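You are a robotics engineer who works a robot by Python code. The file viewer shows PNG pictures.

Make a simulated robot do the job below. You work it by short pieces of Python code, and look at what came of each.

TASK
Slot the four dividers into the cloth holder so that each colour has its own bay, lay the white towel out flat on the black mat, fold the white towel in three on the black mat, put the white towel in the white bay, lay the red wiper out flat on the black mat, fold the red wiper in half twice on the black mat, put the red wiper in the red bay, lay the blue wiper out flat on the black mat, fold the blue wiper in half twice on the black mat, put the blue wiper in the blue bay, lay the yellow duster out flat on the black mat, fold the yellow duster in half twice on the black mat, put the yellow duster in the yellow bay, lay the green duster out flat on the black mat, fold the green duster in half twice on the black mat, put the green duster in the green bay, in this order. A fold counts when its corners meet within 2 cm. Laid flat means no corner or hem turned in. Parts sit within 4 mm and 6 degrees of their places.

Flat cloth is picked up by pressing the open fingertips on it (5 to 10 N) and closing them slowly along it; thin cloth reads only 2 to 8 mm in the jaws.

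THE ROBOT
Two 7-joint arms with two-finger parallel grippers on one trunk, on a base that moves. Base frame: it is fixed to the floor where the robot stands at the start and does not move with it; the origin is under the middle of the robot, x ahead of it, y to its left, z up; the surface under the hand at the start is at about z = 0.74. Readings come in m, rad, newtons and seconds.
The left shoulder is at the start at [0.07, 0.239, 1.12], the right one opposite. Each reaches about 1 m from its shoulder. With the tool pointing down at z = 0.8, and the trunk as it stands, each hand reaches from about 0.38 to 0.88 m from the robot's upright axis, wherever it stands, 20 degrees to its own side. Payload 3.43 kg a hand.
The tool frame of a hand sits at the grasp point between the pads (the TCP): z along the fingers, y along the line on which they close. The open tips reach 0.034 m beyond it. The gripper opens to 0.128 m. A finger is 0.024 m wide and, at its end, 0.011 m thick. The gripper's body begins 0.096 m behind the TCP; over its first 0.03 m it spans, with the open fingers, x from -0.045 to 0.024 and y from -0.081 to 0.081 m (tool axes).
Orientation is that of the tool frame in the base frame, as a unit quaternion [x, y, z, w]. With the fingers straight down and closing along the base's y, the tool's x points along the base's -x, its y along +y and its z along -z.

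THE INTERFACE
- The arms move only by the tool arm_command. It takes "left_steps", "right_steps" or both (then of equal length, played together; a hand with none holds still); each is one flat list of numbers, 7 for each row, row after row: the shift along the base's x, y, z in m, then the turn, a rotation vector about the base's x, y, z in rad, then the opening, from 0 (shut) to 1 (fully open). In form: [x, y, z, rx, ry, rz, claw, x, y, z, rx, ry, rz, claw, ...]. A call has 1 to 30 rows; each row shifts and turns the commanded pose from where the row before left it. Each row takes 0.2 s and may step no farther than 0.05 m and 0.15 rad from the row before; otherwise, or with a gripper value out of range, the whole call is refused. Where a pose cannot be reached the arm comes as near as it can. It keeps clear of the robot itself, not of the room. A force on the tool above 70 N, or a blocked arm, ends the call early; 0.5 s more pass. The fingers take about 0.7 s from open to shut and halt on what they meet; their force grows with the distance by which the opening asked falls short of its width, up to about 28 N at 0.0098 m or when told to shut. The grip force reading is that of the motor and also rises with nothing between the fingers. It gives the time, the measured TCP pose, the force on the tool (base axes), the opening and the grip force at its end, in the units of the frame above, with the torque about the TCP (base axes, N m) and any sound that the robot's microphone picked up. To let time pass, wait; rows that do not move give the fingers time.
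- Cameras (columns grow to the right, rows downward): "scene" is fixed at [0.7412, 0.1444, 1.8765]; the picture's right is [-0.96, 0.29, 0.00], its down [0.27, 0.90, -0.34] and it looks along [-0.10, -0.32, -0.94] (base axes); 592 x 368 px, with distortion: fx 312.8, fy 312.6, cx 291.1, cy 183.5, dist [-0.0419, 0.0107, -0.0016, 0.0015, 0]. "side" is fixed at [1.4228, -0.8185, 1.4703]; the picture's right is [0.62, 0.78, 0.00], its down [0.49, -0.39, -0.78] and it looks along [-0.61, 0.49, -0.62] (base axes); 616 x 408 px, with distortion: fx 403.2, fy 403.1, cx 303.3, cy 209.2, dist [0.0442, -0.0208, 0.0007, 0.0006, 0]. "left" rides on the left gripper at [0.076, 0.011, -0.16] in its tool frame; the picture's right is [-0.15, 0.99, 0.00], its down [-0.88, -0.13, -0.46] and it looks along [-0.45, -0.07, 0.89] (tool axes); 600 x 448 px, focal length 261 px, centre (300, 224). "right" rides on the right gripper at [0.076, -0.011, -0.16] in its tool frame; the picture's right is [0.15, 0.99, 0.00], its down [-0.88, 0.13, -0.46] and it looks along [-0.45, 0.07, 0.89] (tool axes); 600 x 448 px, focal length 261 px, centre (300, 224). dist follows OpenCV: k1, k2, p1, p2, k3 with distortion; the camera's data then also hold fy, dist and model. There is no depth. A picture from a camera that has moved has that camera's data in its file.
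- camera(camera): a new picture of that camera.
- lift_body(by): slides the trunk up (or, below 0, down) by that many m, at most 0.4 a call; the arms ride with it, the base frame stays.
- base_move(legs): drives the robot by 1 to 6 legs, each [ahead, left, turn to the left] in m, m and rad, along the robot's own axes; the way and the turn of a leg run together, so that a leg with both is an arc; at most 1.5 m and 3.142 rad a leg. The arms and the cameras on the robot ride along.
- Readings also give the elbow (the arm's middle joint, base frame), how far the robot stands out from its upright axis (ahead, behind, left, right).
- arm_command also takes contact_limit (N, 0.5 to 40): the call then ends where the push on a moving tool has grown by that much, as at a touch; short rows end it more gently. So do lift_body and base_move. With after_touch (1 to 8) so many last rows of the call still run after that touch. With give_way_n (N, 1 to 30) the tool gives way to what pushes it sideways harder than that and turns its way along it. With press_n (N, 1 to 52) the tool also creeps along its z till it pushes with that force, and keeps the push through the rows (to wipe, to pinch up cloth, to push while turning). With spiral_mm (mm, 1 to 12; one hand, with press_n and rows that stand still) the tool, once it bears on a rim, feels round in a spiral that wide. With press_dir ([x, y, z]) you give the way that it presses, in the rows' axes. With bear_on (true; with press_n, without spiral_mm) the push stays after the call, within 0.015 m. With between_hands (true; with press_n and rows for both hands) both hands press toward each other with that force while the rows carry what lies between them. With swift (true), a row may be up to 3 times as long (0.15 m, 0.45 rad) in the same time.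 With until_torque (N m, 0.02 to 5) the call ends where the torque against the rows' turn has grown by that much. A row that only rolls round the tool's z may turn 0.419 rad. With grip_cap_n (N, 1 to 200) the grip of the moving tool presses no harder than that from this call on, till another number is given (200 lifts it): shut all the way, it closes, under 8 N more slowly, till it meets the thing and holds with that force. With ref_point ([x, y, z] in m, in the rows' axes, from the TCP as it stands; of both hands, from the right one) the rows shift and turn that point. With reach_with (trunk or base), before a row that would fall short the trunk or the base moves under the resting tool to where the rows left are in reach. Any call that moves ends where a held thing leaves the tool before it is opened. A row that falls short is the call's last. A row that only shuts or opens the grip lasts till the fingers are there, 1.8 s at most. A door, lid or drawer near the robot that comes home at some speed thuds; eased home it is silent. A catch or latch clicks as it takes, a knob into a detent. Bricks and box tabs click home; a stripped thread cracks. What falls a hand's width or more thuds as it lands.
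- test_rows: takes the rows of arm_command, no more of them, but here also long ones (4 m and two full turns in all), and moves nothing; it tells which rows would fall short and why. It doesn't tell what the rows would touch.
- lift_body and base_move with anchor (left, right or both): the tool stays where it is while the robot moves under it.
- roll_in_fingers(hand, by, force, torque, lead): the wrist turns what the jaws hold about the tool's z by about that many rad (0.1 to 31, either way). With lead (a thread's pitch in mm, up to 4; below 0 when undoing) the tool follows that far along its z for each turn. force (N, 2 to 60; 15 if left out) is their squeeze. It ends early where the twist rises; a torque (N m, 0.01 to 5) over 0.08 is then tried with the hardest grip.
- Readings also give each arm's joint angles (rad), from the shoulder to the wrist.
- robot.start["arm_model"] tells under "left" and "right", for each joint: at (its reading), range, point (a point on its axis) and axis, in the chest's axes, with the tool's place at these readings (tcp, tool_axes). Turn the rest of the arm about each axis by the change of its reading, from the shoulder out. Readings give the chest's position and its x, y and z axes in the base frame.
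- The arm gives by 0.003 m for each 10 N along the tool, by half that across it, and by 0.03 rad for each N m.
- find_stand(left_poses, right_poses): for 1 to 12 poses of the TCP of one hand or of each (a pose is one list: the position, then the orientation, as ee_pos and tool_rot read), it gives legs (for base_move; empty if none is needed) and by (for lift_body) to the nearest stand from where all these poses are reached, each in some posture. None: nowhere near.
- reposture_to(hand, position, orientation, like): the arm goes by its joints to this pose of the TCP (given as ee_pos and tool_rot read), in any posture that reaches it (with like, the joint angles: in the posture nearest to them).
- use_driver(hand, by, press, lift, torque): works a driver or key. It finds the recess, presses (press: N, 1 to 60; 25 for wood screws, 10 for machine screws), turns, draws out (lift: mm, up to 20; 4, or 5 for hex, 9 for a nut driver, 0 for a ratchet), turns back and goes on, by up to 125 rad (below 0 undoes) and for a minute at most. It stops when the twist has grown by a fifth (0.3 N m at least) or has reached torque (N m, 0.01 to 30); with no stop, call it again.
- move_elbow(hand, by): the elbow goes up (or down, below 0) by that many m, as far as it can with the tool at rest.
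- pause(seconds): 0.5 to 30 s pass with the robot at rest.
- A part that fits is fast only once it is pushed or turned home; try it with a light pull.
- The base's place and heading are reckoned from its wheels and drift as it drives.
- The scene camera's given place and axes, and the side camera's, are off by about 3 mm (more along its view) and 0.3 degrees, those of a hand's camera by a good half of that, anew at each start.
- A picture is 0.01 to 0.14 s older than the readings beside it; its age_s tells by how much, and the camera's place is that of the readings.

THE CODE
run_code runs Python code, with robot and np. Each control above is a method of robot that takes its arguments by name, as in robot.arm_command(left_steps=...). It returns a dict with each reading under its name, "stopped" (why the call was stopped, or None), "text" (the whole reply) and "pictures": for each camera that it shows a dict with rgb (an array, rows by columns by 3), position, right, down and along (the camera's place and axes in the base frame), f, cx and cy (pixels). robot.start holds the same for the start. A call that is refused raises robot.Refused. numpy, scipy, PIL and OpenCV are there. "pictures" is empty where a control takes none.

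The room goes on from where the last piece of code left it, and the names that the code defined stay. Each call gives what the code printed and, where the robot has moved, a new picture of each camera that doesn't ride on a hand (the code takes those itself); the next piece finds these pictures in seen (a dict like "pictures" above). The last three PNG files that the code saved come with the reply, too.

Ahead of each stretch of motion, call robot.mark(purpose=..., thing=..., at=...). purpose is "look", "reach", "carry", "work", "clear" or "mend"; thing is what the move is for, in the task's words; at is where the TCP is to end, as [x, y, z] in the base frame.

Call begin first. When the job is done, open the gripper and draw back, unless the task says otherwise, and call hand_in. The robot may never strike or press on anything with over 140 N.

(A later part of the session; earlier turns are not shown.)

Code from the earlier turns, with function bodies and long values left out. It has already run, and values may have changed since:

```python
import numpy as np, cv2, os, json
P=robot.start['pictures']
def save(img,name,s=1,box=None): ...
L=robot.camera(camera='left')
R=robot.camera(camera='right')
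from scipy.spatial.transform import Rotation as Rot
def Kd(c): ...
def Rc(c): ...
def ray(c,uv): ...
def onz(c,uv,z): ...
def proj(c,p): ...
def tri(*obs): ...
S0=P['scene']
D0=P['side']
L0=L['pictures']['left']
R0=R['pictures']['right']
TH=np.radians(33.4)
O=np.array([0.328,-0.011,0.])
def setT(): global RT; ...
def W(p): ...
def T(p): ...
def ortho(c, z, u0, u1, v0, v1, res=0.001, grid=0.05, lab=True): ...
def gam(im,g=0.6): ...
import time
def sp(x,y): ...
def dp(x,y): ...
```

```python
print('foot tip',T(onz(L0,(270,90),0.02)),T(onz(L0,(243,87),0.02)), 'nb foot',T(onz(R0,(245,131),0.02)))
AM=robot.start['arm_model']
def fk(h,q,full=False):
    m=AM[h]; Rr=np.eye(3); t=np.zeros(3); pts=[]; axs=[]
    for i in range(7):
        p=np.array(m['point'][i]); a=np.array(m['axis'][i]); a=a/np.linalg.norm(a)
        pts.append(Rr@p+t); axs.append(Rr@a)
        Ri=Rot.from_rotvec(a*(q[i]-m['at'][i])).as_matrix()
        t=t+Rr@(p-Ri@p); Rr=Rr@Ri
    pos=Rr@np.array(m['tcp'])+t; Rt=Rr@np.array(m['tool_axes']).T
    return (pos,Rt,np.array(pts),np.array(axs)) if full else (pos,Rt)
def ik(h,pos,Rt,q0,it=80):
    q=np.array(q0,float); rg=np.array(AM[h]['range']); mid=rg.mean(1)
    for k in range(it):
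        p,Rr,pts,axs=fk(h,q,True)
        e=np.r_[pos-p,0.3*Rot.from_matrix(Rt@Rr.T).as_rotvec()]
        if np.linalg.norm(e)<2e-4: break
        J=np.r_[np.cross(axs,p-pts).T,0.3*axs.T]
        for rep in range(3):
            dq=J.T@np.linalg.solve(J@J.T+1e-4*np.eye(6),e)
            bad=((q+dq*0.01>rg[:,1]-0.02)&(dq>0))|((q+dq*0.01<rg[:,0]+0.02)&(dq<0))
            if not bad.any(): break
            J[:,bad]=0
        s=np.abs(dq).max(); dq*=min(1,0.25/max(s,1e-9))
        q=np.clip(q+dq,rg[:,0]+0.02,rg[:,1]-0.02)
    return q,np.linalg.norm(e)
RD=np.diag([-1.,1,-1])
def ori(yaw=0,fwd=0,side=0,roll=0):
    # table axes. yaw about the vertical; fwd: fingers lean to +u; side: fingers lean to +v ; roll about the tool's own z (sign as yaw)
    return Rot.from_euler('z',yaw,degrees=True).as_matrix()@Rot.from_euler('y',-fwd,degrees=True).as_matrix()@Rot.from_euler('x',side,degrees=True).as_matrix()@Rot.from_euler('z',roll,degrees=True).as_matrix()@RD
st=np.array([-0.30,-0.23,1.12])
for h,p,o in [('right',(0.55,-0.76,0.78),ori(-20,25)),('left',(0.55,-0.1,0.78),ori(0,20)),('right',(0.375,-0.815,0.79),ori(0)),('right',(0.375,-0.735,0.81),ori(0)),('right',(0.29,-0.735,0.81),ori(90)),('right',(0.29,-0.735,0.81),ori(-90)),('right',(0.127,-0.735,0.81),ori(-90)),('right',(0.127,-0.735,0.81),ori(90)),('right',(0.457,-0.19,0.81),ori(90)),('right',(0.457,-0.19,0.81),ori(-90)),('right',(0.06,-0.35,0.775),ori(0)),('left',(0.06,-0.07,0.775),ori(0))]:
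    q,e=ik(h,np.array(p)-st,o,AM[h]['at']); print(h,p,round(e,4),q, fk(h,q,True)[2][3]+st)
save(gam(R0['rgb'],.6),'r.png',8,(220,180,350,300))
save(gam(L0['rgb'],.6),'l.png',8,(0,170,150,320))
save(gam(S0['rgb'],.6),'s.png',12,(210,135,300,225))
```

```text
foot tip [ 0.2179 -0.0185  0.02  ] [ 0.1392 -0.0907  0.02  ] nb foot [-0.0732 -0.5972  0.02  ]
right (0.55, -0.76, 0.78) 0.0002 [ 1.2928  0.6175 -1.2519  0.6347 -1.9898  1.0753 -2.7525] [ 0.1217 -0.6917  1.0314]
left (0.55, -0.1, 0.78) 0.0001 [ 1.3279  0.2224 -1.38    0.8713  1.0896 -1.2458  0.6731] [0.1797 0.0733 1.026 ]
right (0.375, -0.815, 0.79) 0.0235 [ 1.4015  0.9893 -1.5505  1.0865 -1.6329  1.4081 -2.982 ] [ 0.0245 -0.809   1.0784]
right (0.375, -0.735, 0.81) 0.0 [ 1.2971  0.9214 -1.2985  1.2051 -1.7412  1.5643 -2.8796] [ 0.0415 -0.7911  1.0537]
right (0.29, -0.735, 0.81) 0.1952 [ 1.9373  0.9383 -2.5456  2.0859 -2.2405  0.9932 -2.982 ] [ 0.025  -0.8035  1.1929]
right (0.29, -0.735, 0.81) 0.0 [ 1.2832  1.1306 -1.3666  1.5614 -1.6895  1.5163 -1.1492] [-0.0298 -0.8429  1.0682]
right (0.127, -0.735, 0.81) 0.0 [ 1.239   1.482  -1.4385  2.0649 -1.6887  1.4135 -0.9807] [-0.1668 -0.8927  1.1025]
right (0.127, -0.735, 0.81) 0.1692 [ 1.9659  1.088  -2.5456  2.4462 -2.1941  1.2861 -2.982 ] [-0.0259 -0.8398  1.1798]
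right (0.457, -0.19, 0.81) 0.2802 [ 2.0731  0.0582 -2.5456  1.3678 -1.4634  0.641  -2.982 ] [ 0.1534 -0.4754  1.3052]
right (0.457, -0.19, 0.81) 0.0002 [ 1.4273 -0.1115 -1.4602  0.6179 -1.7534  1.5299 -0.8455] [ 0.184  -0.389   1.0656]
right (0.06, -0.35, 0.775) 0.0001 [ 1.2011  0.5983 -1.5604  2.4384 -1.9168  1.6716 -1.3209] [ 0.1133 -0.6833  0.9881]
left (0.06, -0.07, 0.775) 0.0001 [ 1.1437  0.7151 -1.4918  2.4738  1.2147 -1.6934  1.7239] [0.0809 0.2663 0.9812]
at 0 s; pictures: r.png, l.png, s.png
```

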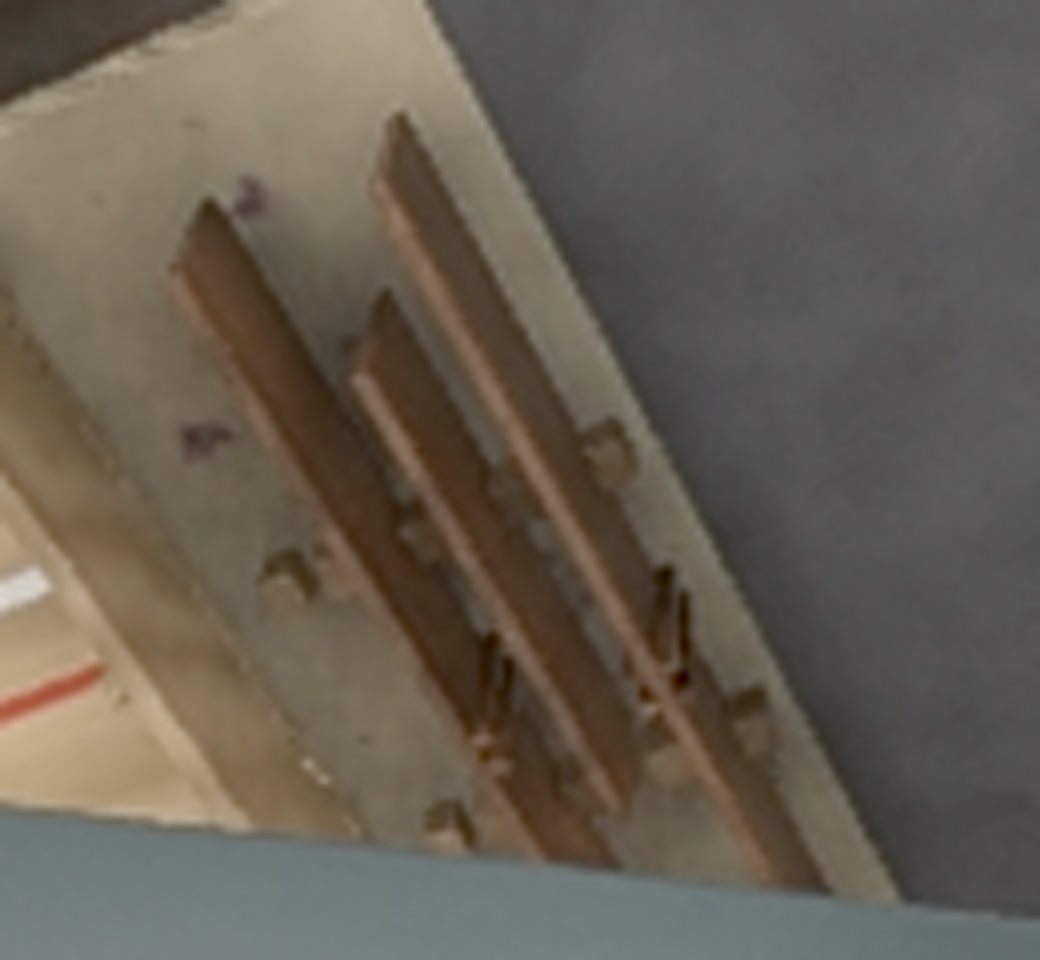

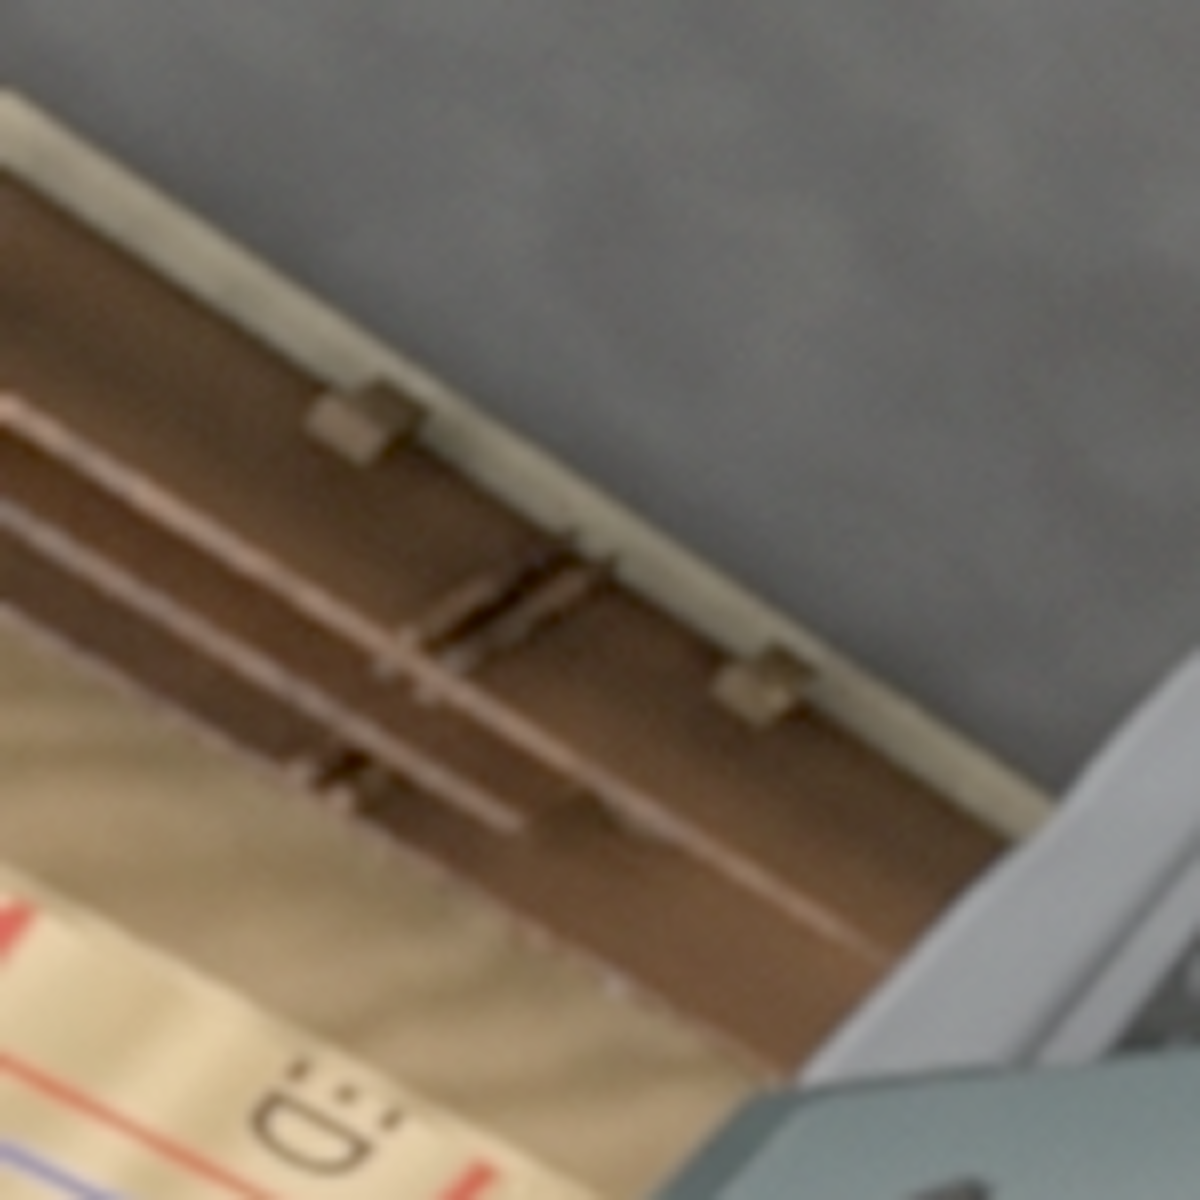

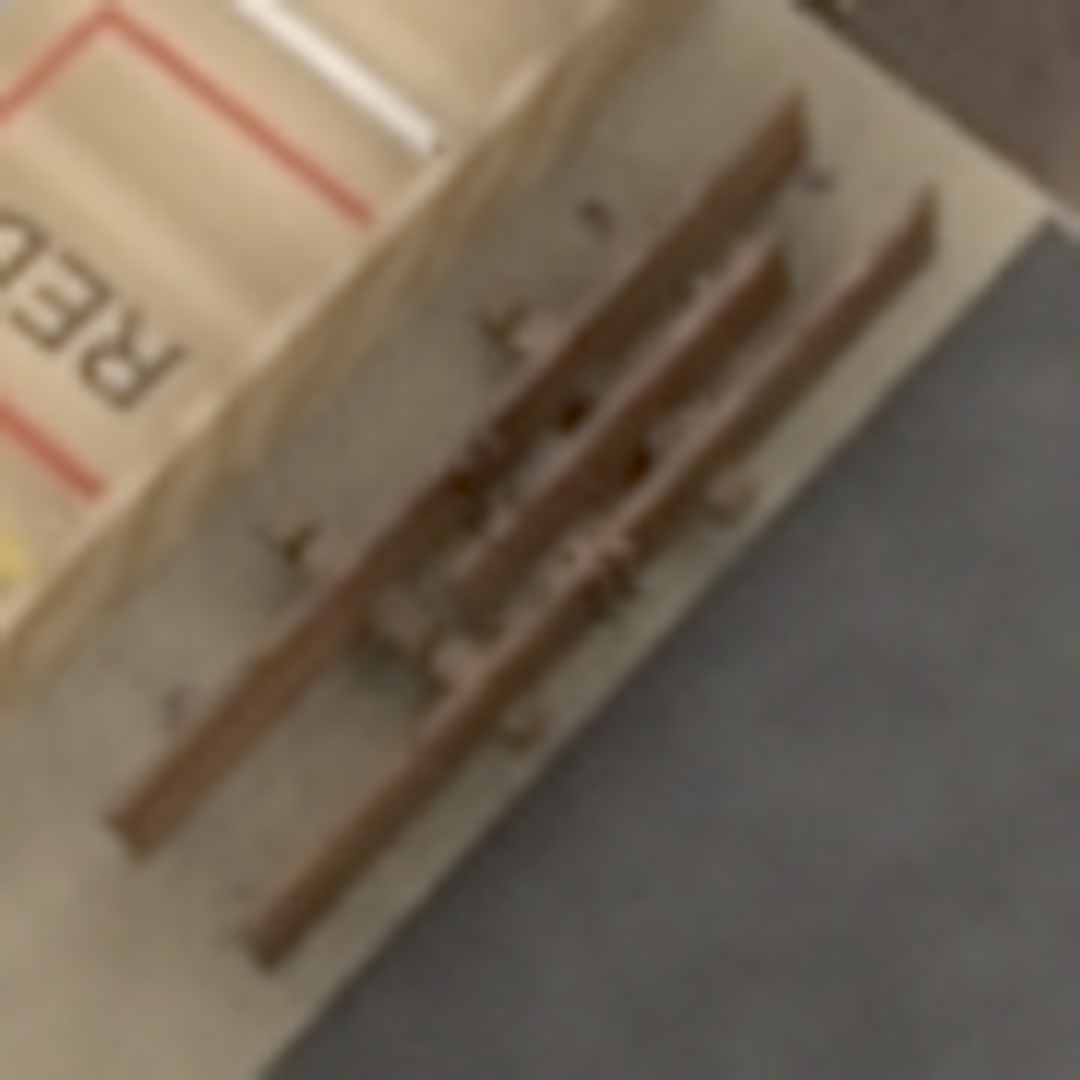

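```python
th=TH; d=W([-0.31,-0.23,0])[:2]-np.array([0.0009,-0.0003])
c,s=np.cos(th/2),np.sin(th/2)
al=np.array([c*d[0]+s*d[1],-s*d[0]+c*d[1]])/(s/(th/2))
print(al)
robot.mark(purpose='reach',thing='dividers',at=[float(x) for x in W([0.17,-0.55,1.088])])
r=robot.base_move(legs=[[float(al[0]),float(al[1]),float(th)]])
print(r['text'])
def cam(n): return robot.camera(camera=n)['pictures'][n]
L1=cam('left'); R1=cam('right')
save(gam(R1['rgb'],.8),'r.png',2); save(gam(L1['rgb'],.8),'l.png',2)
```

```text
[ 0.0805 -0.4195]
clock: 3.0
left_ee_pos: [0.5982, 0.1323, 1.0253]
left_tool_rot: [-0.293, 0.956, 0.001, -0.001]
left_contact_force: [0.3, 0.1, -0.1]
left_torque: [0.03, 0.0, 0.03]
left_opening: 0.128
left_gripper_force: 0.1
left_joint angles: [1.616, 0.618, -1.239, 1.681, 1.648, -1.922, 1.084]
left_elbow: [0.2987, 0.2528, 1.1458]
right_ee_pos: [0.7736, -0.3741, 1.0879]
right_tool_rot: [-0.292, 0.956, 0.001, -0.001]
right_contact_force: [-0.1, 0.2, -0.2]
right_torque: [-0.01, 0.01, -0.03]
right_opening: 0.128
right_gripper_force: 0.0
right_joint angles: [1.723, 0.99, -1.147, 2.046, -1.22, 2.011, -1.99]
right_elbow: [0.7893, -0.6751, 1.1738]
trunk travel left (down, up): [-0.6, 0.34]
robot x, y, heading: [0.1981, -0.3806, 0.591]
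stands out: [0.671, 0.299, 0.543, 0.663]
chest position: [0.2014, -0.3735, 1.1177]
chest axes: [[0.83, 0.5577, -0.0042], [-0.5577, 0.8301, 0.0009], [0.004, 0.0016, 1.0]]
at 3 s; pictures: scene, side, r.png, l.png
```

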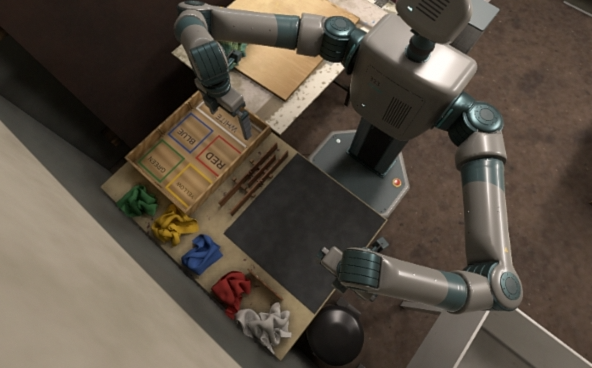

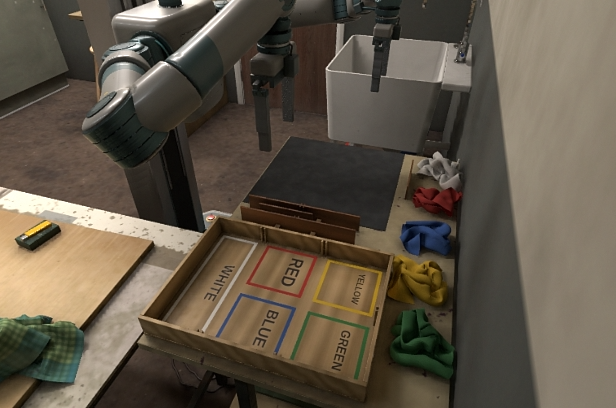

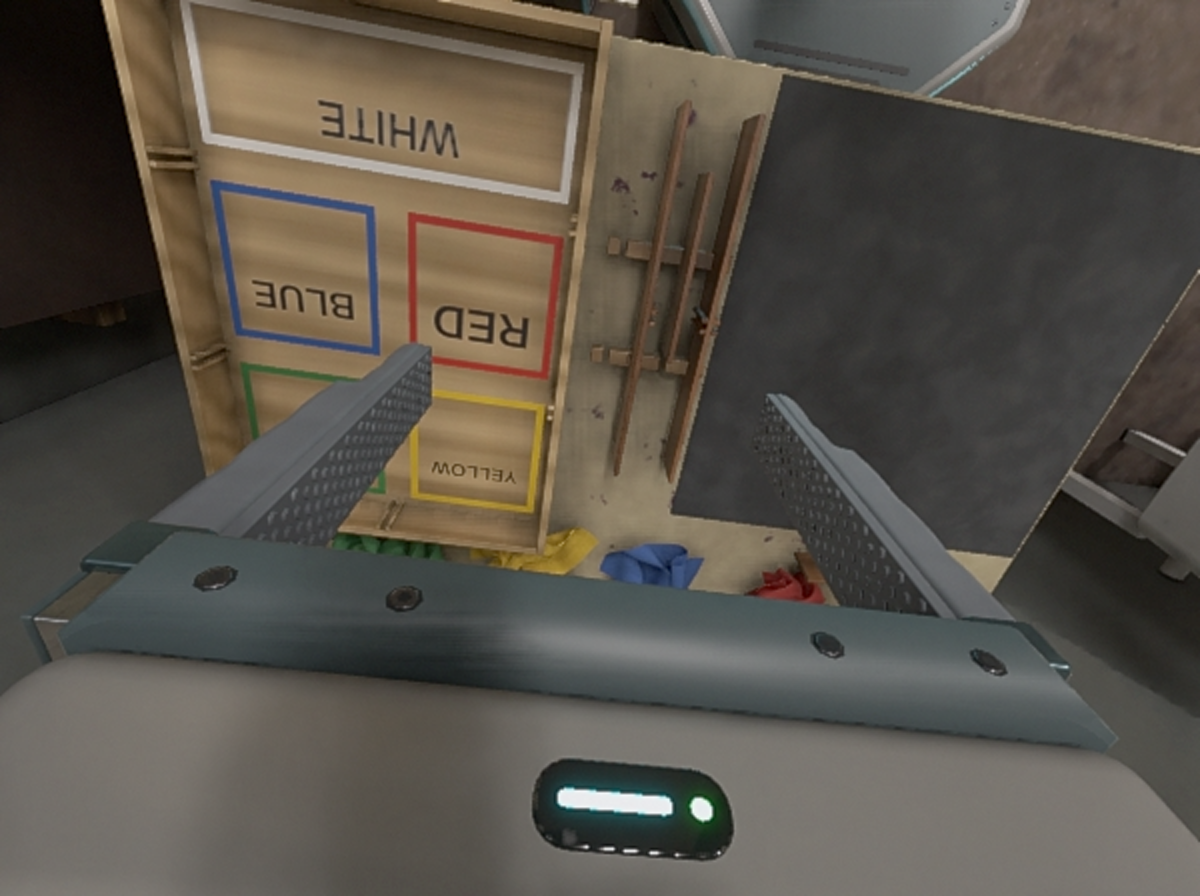

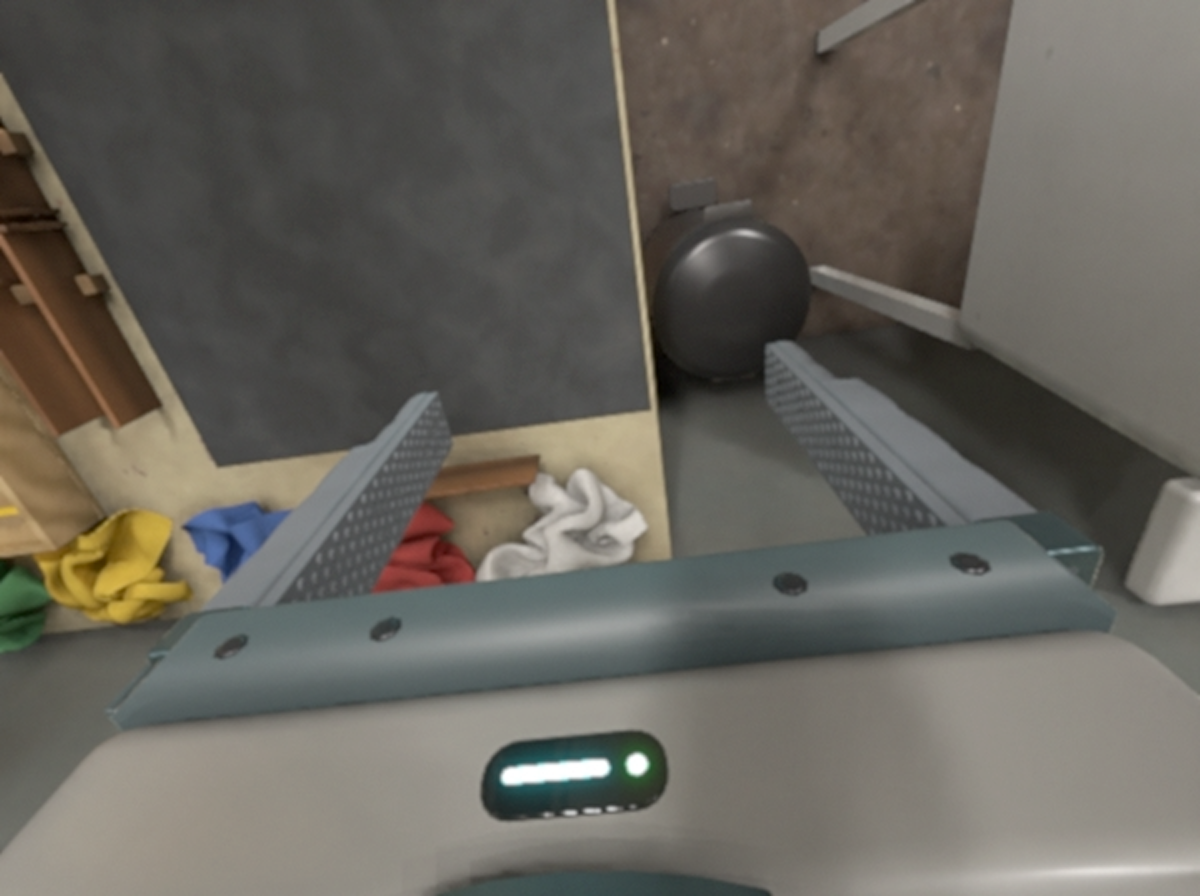

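```python
print(T(r['right_ee_pos']),T(R1['position']))
def avgcam(n,k=4):
    cs=[cam(n) for i in range(k)]
    c=dict(cs[-1]); c['rgb']=np.mean([x['rgb'].astype(float) for x in cs],0).round().astype(np.uint8)
    return c
t0=time.time(); R1=avgcam('right'); print(time.time()-t0, robot.camera(camera='right').get('clock'))
save(gam(ortho(R1,0.742,-0.03,0.5,-0.95,-0.3,0.0005),.8),'o1.png')
save(gam(ortho(R1,0.795,-0.03,0.5,-0.95,-0.3,0.0005),.8),'o2.png')
```

```text
[ 0.1721 -0.5484  1.0879] [ 0.097  -0.5605  1.2477]
2.780440092086792 None
at 3 s; pictures: o1.png, o2.png
```

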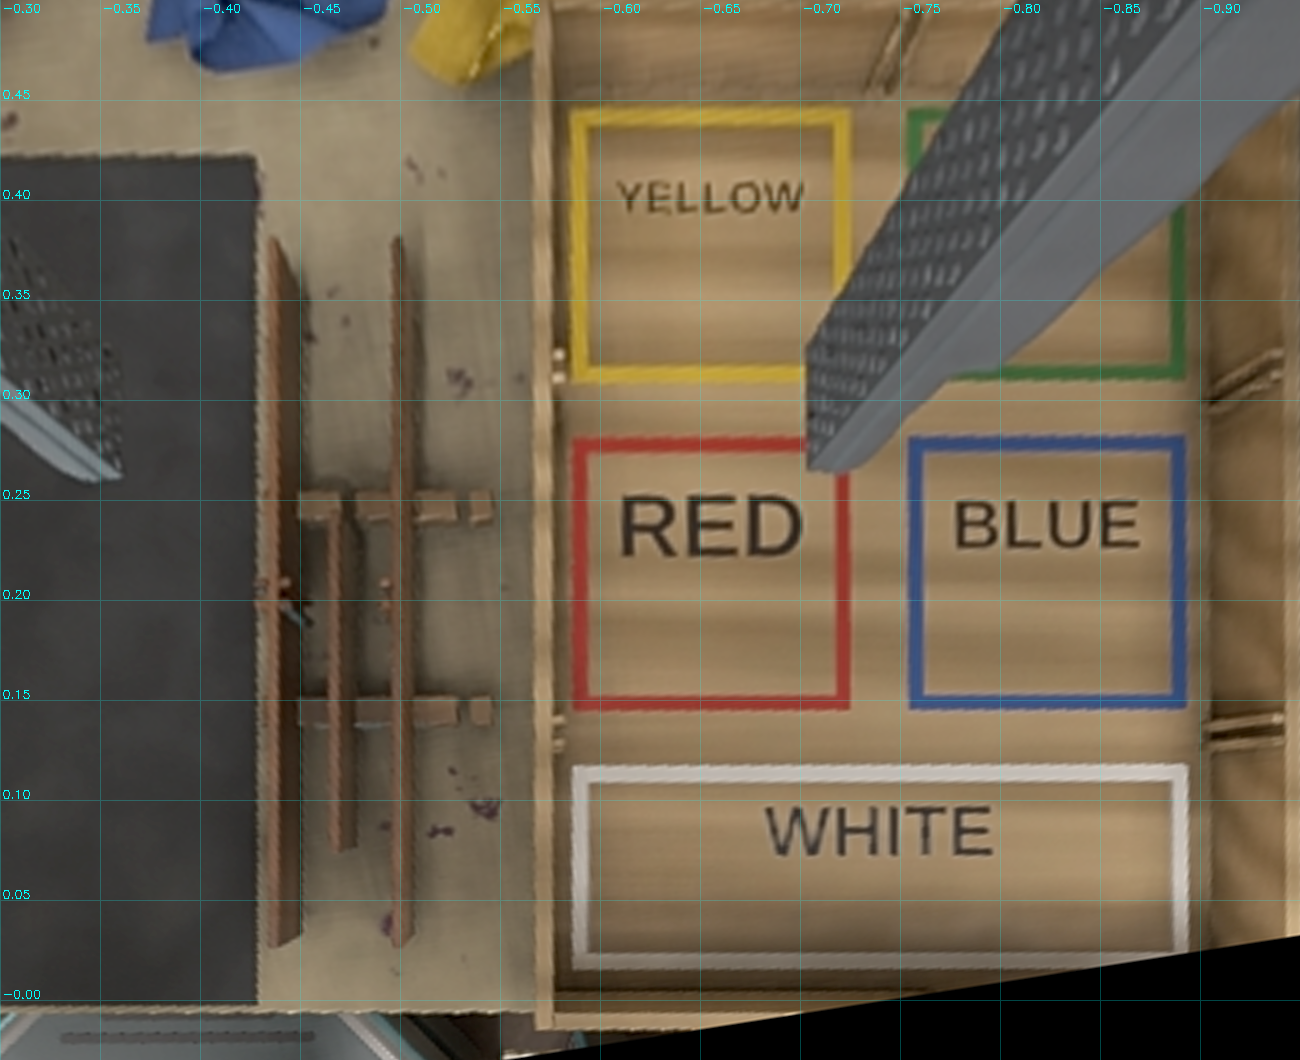

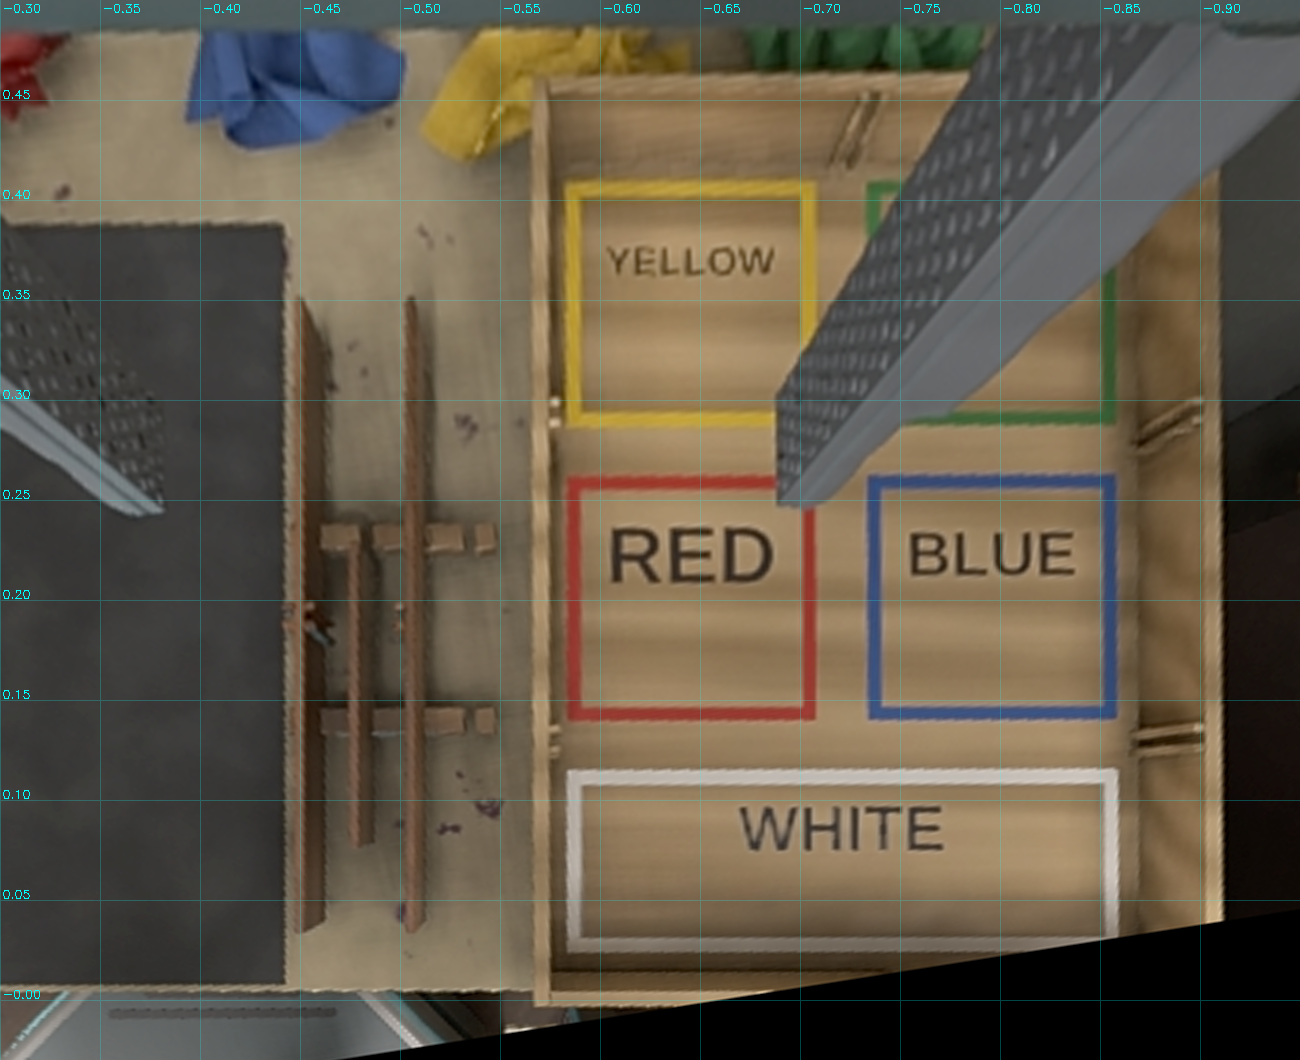

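```python
from scipy.spatial.transform import Slerp
from scipy.ndimage import gaussian_filter1d
ST={'r':r}
def upd(res):
    ST['r']=res; return res
def pose(h):
    r=ST['r']; return T(r[h+'_ee_pos']), RT.T@Rot.from_quat(r[h+'_tool_rot']).as_matrix()
CL={'left':1.0,'right':1.0}
def eul(Rm):
    return np.round(Rot.from_matrix(Rm@RD.T).as_euler('ZYX',degrees=True),2)
def show(res=None):
    r=res or ST['r']
    print('t',r['clock'],'stopped',r['stopped'])
    for h in ('left','right'):
        p,Rm=pose(h)
        print(h,p,'ZYX',eul(Rm),'F',np.round(np.array(r[h+'_contact_force'])@RT,1),'M',np.round(np.array(r[h+'_torque'])@RT,2),'open',r[h+'_opening'],'gf',r[h+'_gripper_force'],'q',np.round(r[h+'_joint angles'],2))
    known=('clock','left_','right_','trunk travel','robot x','stands out','chest ')
    for ln in r['text'].split('\n'):
        if not ln.startswith(known): print('  >>',ln)
def dense(h,wps,start=None,blend=0.03):
    # wps: (pos|None, R|None, opening in m|None); gives a finely sampled, corner-rounded path and its cost in rows at full pace
    p,Rm=start if start is not None else pose(h); c=CL[h]
    Ps=[np.array(p)];Qs=[Rm];Cs=[c]
    for w in wps:
        w=tuple(w)+(None,)*(3-len(w))
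        Ps.append(Ps[-1] if w[0] is None else np.array(w[0],float)); Qs.append(Qs[-1] if w[1] is None else w[1]); Cs.append(Cs[-1] if w[2] is None else w[2]/0.128)
    Ps=np.array(Ps); Rs=Rot.from_matrix(np.array(Qs))
    seg=np.maximum(np.maximum(np.linalg.norm(np.diff(Ps,axis=0),axis=1),(Rs[1:]*Rs[:-1].inv()).magnitude()/3),1e-4)
    s=np.r_[0,np.cumsum(seg)]; n=max(int(s[-1]/0.001),20); ss=np.linspace(0,s[-1],n)
    PP=np.stack([np.interp(ss,s,Ps[:,i]) for i in range(3)],1); QQ=Slerp(s,Rs)(ss).as_quat(); CC=np.interp(ss,s,Cs)
    for i in range(1,n):
        if QQ[i]@QQ[i-1]<0: QQ[i]*=-1
    if blend and len(wps)>1:
        sg=blend/2/(s[-1]/n)
        def sm(A):
            k=min(int(4*sg)+1,n-1); B=np.r_[2*A[0]-A[k:0:-1],A,2*A[-1]-A[-2:-k-2:-1]]
            return gaussian_filter1d(B,sg,axis=0,mode='nearest',truncate=k/sg)[k:k+n]
        PP=sm(PP); QQ=sm(QQ)
    return PP,Rot.from_quat(QQ),CC,s[-1]
def prof(n,ease=True):
    w=np.ones(n)
    if ease and n>=4: w[0]=.55; w[-1]=.45
    if ease and n>=7: w[0]=.45; w[1]=.85; w[-1]=.35; w[-2]=.75
    return np.r_[0,np.cumsum(w)]/w.sum()
def nrows(L,step,ease=True):
    n=1
    while np.diff(prof(n,ease)).max()*L>step: n+=1
    return n
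def torows(PP,RR,CC):
    rows=[]
    for i in range(1,len(PP)):
        rows.append(list(RT@(PP[i]-PP[i-1]))+list(RT@(RR[i]*RR[i-1].inv()).as_rotvec())+[float(np.clip(CC[i],0,1))])
    return [[float(x) for x in r_] for r_ in rows]
def plan(left=None,right=None,step=0.046,n=None,blend=0.03,ease=True,start=None):
    ds={h:dense(h,w,start=(start or {}).get(h),blend=blend) for h,w in (('left',left),('right',right)) if w}
    N=n or max(nrows(d[3],step,ease) for d in ds.values()); out={}
    for h,(PP,RR,CC,Ln) in ds.items():
        t=prof(N,ease); x=np.linspace(0,1,len(PP))
        out[h]=torows(np.stack([np.interp(t,x,PP[:,i]) for i in range(3)],1),Slerp(x,RR)(t),np.interp(t,x,CC))
    return out
def cat(*pls):
    hs=set().union(*[p.keys() for p in pls]); out={h:[] for h in hs}; c=dict(CL)
    for p in pls:
        N=max(len(v) for v in p.values())
        for h in hs:
            v=list(p.get(h,[]))
            if v: c[h]=v[-1][6]
            out[h]+=v+[[0.]*6+[c[h]]]*(N-len(v))
    return out
def flat(pl,a=0,b=None): return {h+'_steps':[x for r_ in v[a:b] for x in r_] for h,v in pl.items()}
def test(pl):
    N=len(next(iter(pl.values())))
    t=robot.test_rows(**flat(pl,0,30)); print('rows',N,'|',t['text'][:600]); return t
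def run(pl,quiet=False,**kw):
    N=len(next(iter(pl.values())))
    for a in range(0,N,30):
        res=upd(robot.arm_command(**flat(pl,a,a+30),**kw))
        for h,v in pl.items(): CL[h]=v[min(a+30,N)-1][6]
        if res['stopped']: break
    if not quiet: show()
    return res
def mark(purpose,thing,at): robot.mark(purpose=purpose,thing=thing,at=[float(x) for x in W(at)])
HV=[]
def hcam(h,k=1):
    c=avgcam(h,k) if k>1 else cam(h); c=dict(c); c['tool']=pose(h); c['h']=h; c['open']=ST['r'][h+'_opening']; HV.append(c); return c
R1['tool']=pose('right'); R1['h']='right'; HV.append(R1)
pl=plan(right=[((0.168,-0.450,0.92),ori(0),0.014),((0.168,-0.450,0.855),)])
test(pl)
mark('reach','divider',(0.168,-0.450,0.80))
run(pl)
R2=hcam('right',3)
save(gam(R2['rgb'],.8),'r.png',2)
save(gam(ortho(R2,0.795,0.0,0.4,-0.65,-0.35,0.0004,0.01),.8),'o2.png')
```

```text
rows 8 | every row is in reach
t 5.9 stopped None
left [ 0.3063 -0.0283  1.0258] ZYX [0.68 0.08 0.14] F [ 0.9 -0.7  0. ] M [ 0.01 -0.02  0.01] open 0.128 gf 0.1 q [ 1.62  0.62 -1.24  1.68  1.65 -1.92  1.08]
right [ 0.1677 -0.4482  0.8565] ZYX [ 0.06  0.07 -0.22] F [-0.9  1.   0.1] M [-0.02 -0.03  0.01] open 0.014 gf 0.1 q [ 1.48  0.86 -1.53  2.23 -1.64  1.59 -1.76]
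  >> right joints allow a turn about the tool's z of: [4.712, -1.222]
at 6 s; pictures: scene, side, r.png, o2.png
```

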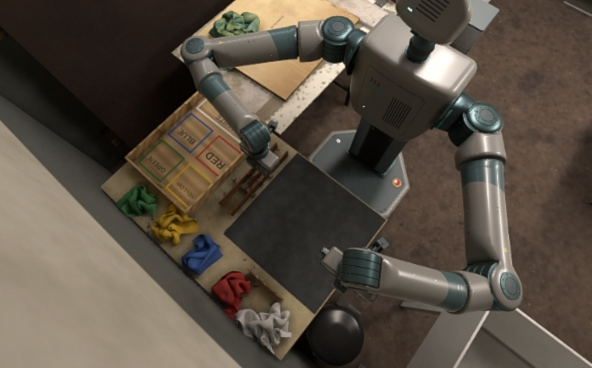

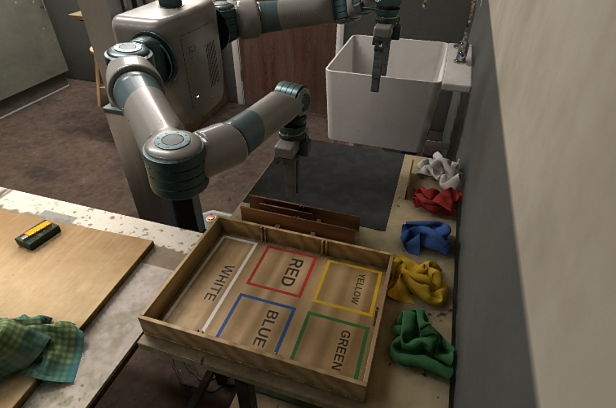

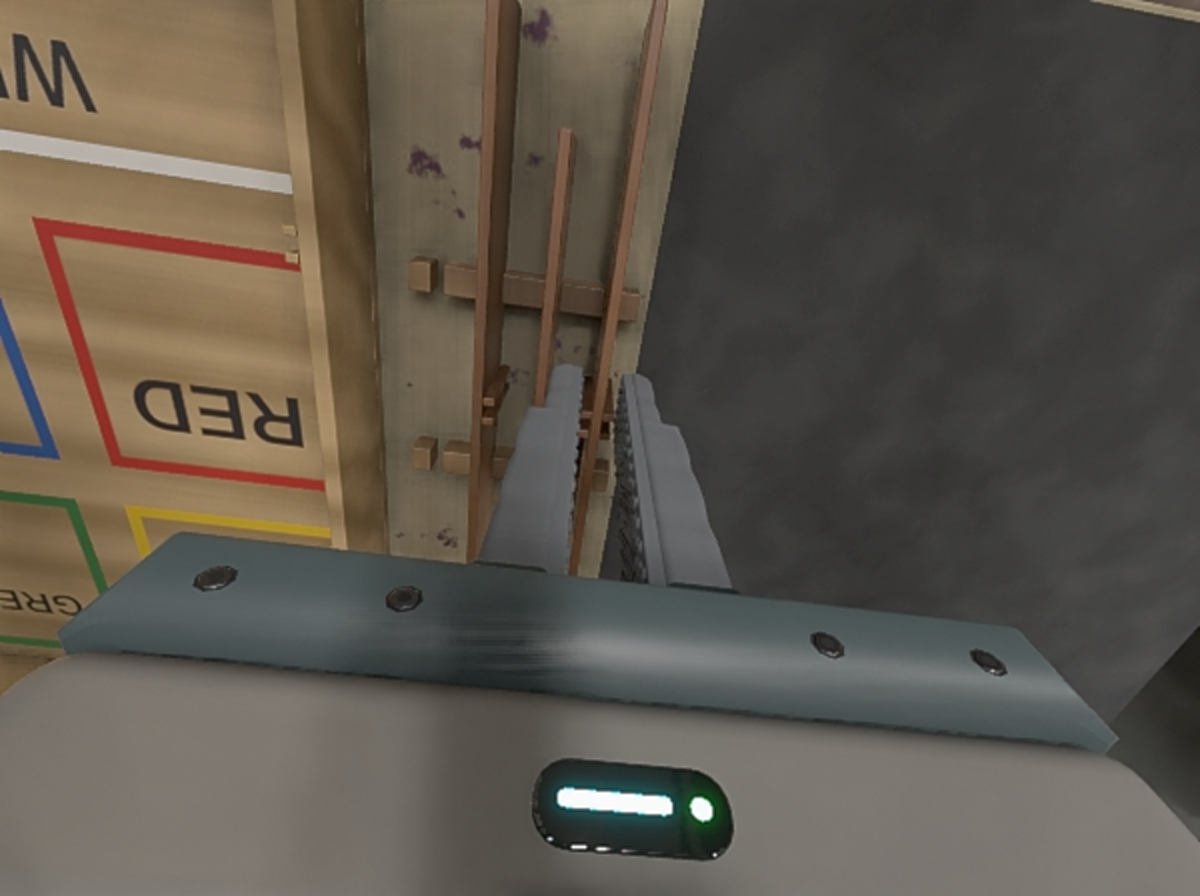

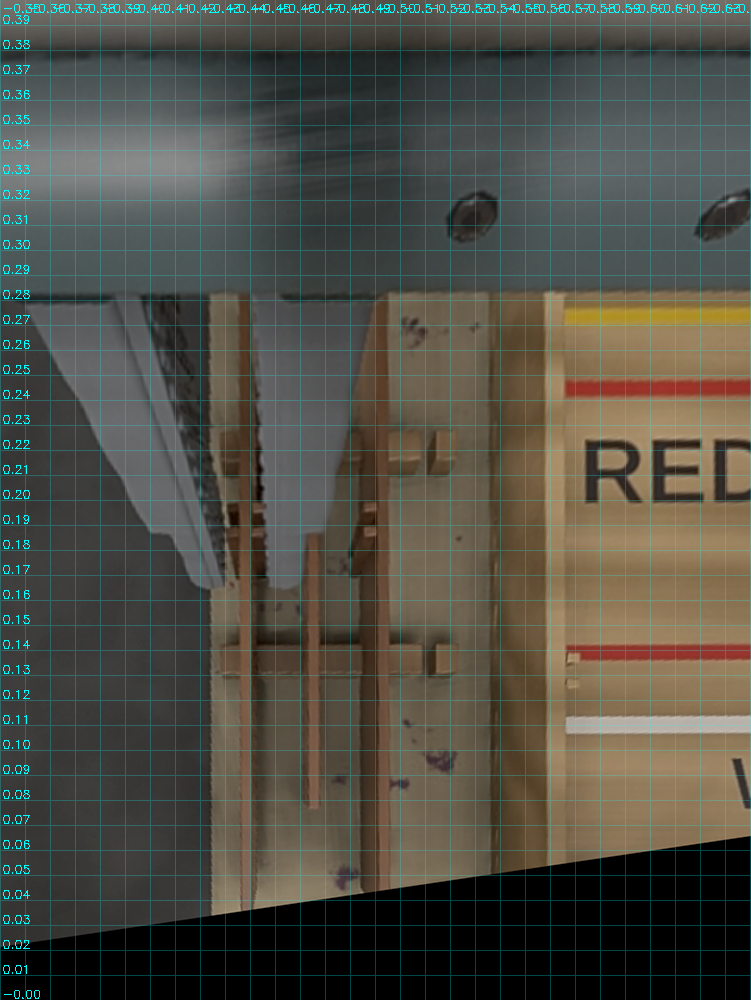

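```python
def crop(c,cx,cy,hw,hh=None,s=12,g=.7,pts=None,tick=5):
    hh=hh or hw; x0=int(cx-hw); y0=int(cy-hh)
    a=cv2.copyMakeBorder(c['rgb'],200,200,200,200,cv2.BORDER_CONSTANT)[y0+200:y0+200+2*hh,x0+200:x0+200+2*hw]
    a=gam(cv2.resize(a,None,fx=s,fy=s,interpolation=cv2.INTER_CUBIC),g).copy()
    for x in range(x0,x0+2*hw):
        if x%tick==0: X=int((x-x0+.5)*s); cv2.line(a,(X,0),(X,8),(0,255,255),1); cv2.putText(a,str(x),(X-12,20),0,.38,(0,255,255),1)
    for y in range(y0,y0+2*hh):
        if y%tick==0: Y=int((y-y0+.5)*s); cv2.line(a,(0,Y),(8,Y),(0,255,255),1); cv2.putText(a,str(y),(10,Y+4),0,.38,(0,255,255),1)
    if pts is not None:
        for p in np.reshape(pts,(-1,2)): cv2.circle(a,(int((p[0]-x0+.5)*s),int((p[1]-y0+.5)*s)),3,(255,0,255),-1)
    return a
def tile(ims,nc=2):
    h=max(i.shape[0] for i in ims); w=max(i.shape[1] for i in ims); nr=-(-len(ims)//nc)
    out=np.zeros((nr*(h+4),nc*(w+4),3),np.uint8)
    for k,i in enumerate(ims): out[(k//nc)*(h+4):(k//nc)*(h+4)+i.shape[0],(k%nc)*(w+4):(k%nc)*(w+4)+i.shape[1]]=i
    return out
def toolpt(h,p):
    P_,Rm=pose(h); return W(P_+Rm@np.array(p).T) if np.ndim(p)==1 else W(P_+np.array(p)@Rm.T)
tips=toolpt('right',[[0.012,0.007,0.034],[0.012,-0.007,0.034],[0.012,0.018,0.034],[0.012,-0.018,0.034]])
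save(tile([crop(R2,300,195,25,pts=proj(R2,tips)),crop(R2,147,122,25),crop(R2,250,205,25),crop(R1,288,112,25),crop(R1,338,158,25),crop(R1,352,95,25)],3),'a.png')
for nm,a,b in [('div2 end',(283.3,64.3),(352,87.3)),('red corner',(16.3,108.5),(204.3,106.2))]:
    p,e=tri((R2,a),(R1,b)); print(nm,T(p),e)
```

```text
div2 end [ 0.0765 -0.4769  0.7677] [2.02, 1.01]
red corner [ 0.1455 -0.7206  0.751 ] [0.26, 0.13]
at 6 s; pictures: a.png
```

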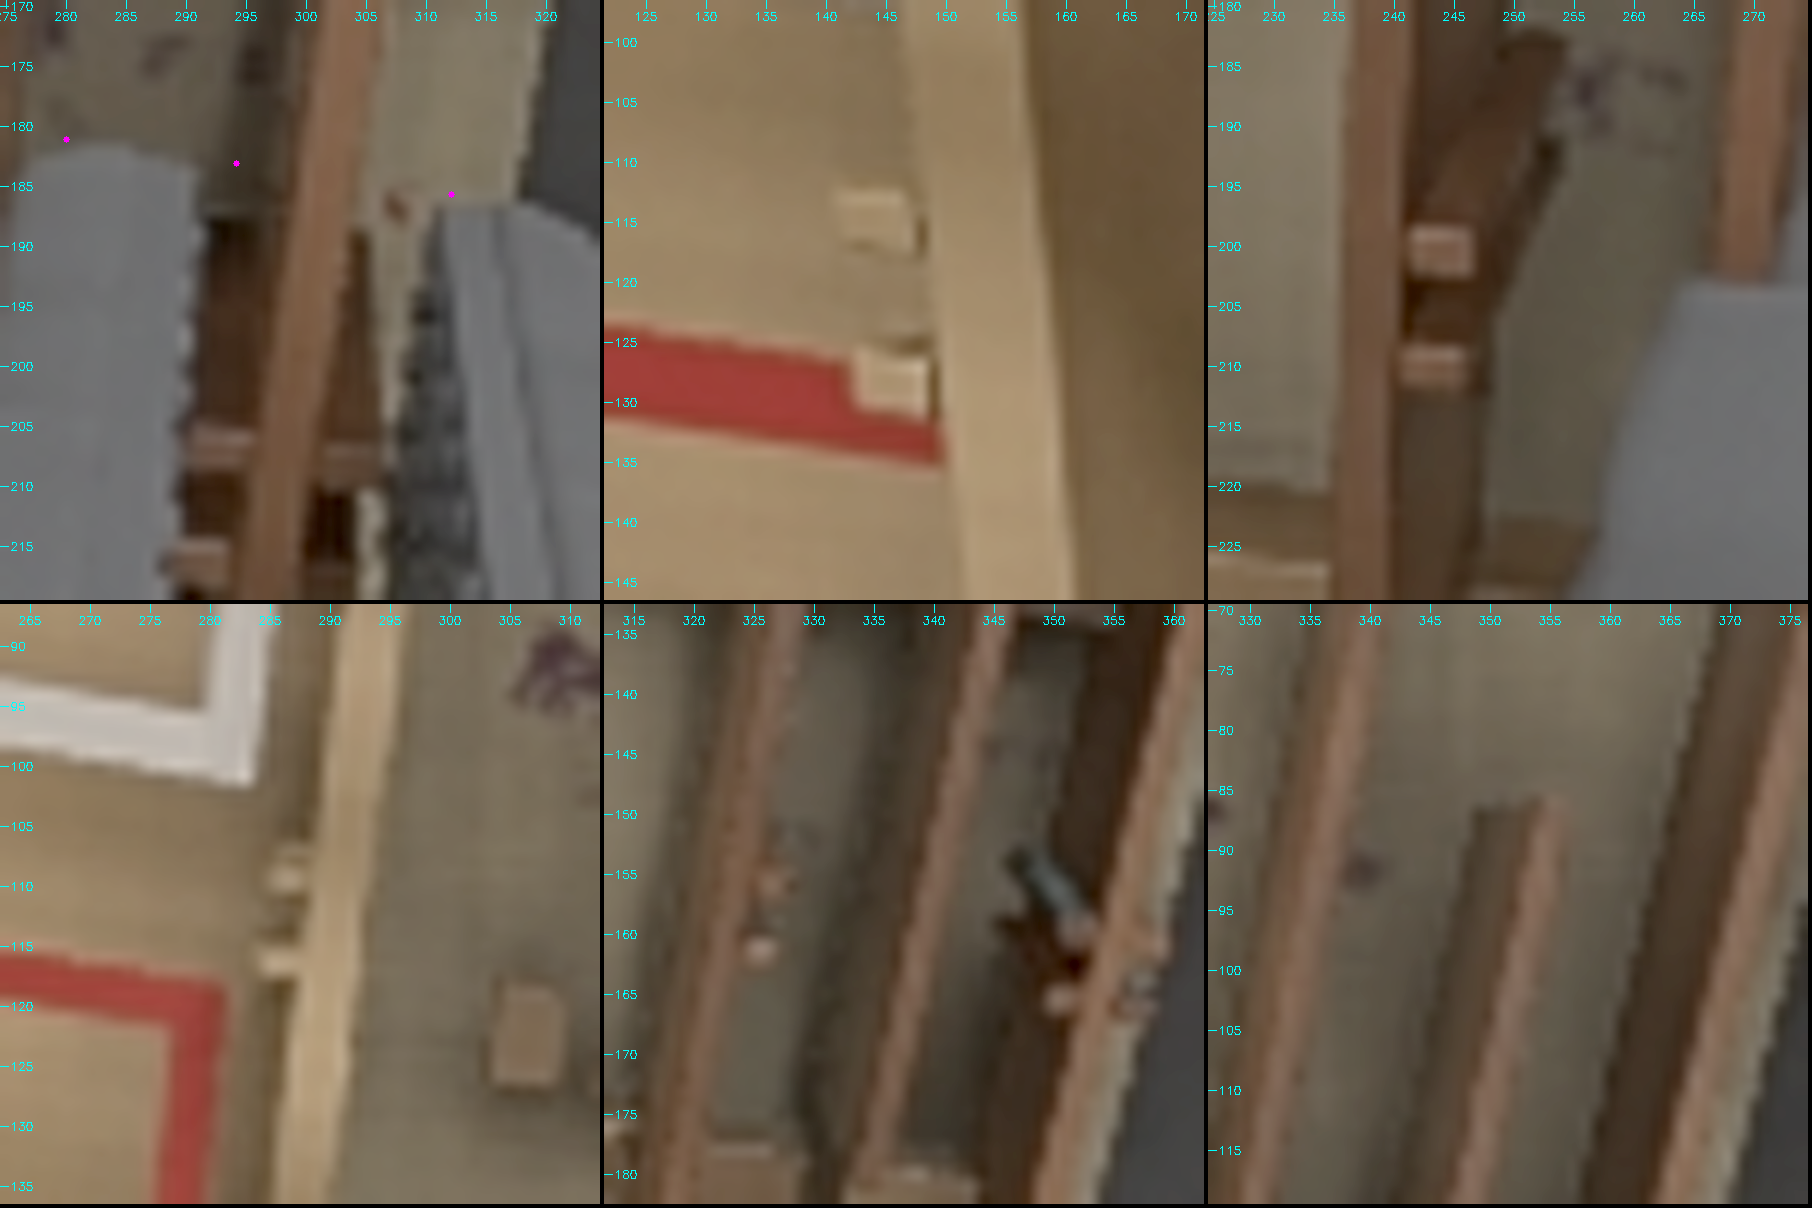

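```python
for nm,a,b in [('div2 end',(283.5,64.3),(354.6,86.3)),('rib a',(244,200.5),(326.3,155.8)),('rib b',(243.3,210),(325.5,161.2)),('slot a',(144,114),(286.3,109.3)),('slot b',(145.3,128.5),(285.6,116.4))]:
    p,e=tri((R2,a),(R1,b)); print(nm,T(p),e)
pl=plan(right=[((0.168,-0.4470,0.802),ori(0))],step=0.02)
run(pl)
R3=hcam('right',2)
save(gam(R3['rgb'],.8),'r.png',2)
```

```text
div2 end [ 0.0763 -0.4757  0.7812] [0.36, 0.17]
rib a [ 0.189  -0.499   0.7903] [0.84, 0.45]
rib b [ 0.1979 -0.4988  0.7923] [0.76, 0.41]
slot a [ 0.1255 -0.5774  0.7982] [0.37, 0.18]
slot b [ 0.1359 -0.5771  0.7993] [0.46, 0.22]
t 7.0 stopped None
left [ 0.3063 -0.0284  1.0258] ZYX [0.57 0.08 0.14] F [ 0.7 -0.4  0.8] M [-0.01  0.03  0.02] open 0.128 gf 0.1 q [ 1.61  0.62 -1.24  1.68  1.65 -1.92  1.08]
right [ 0.1674 -0.447   0.8013] ZYX [-0.05  0.    0.  ] F [-0.9  0.5 -0.3] M [ 0.   -0.01  0.03] open 0.014 gf 0.0 q [ 1.39  0.86 -1.59  2.21 -1.77  1.51 -1.77]
  >> right joints allow a turn about the tool's z of: [4.887, -1.222]
at 7 s; pictures: scene, side, r.png
```

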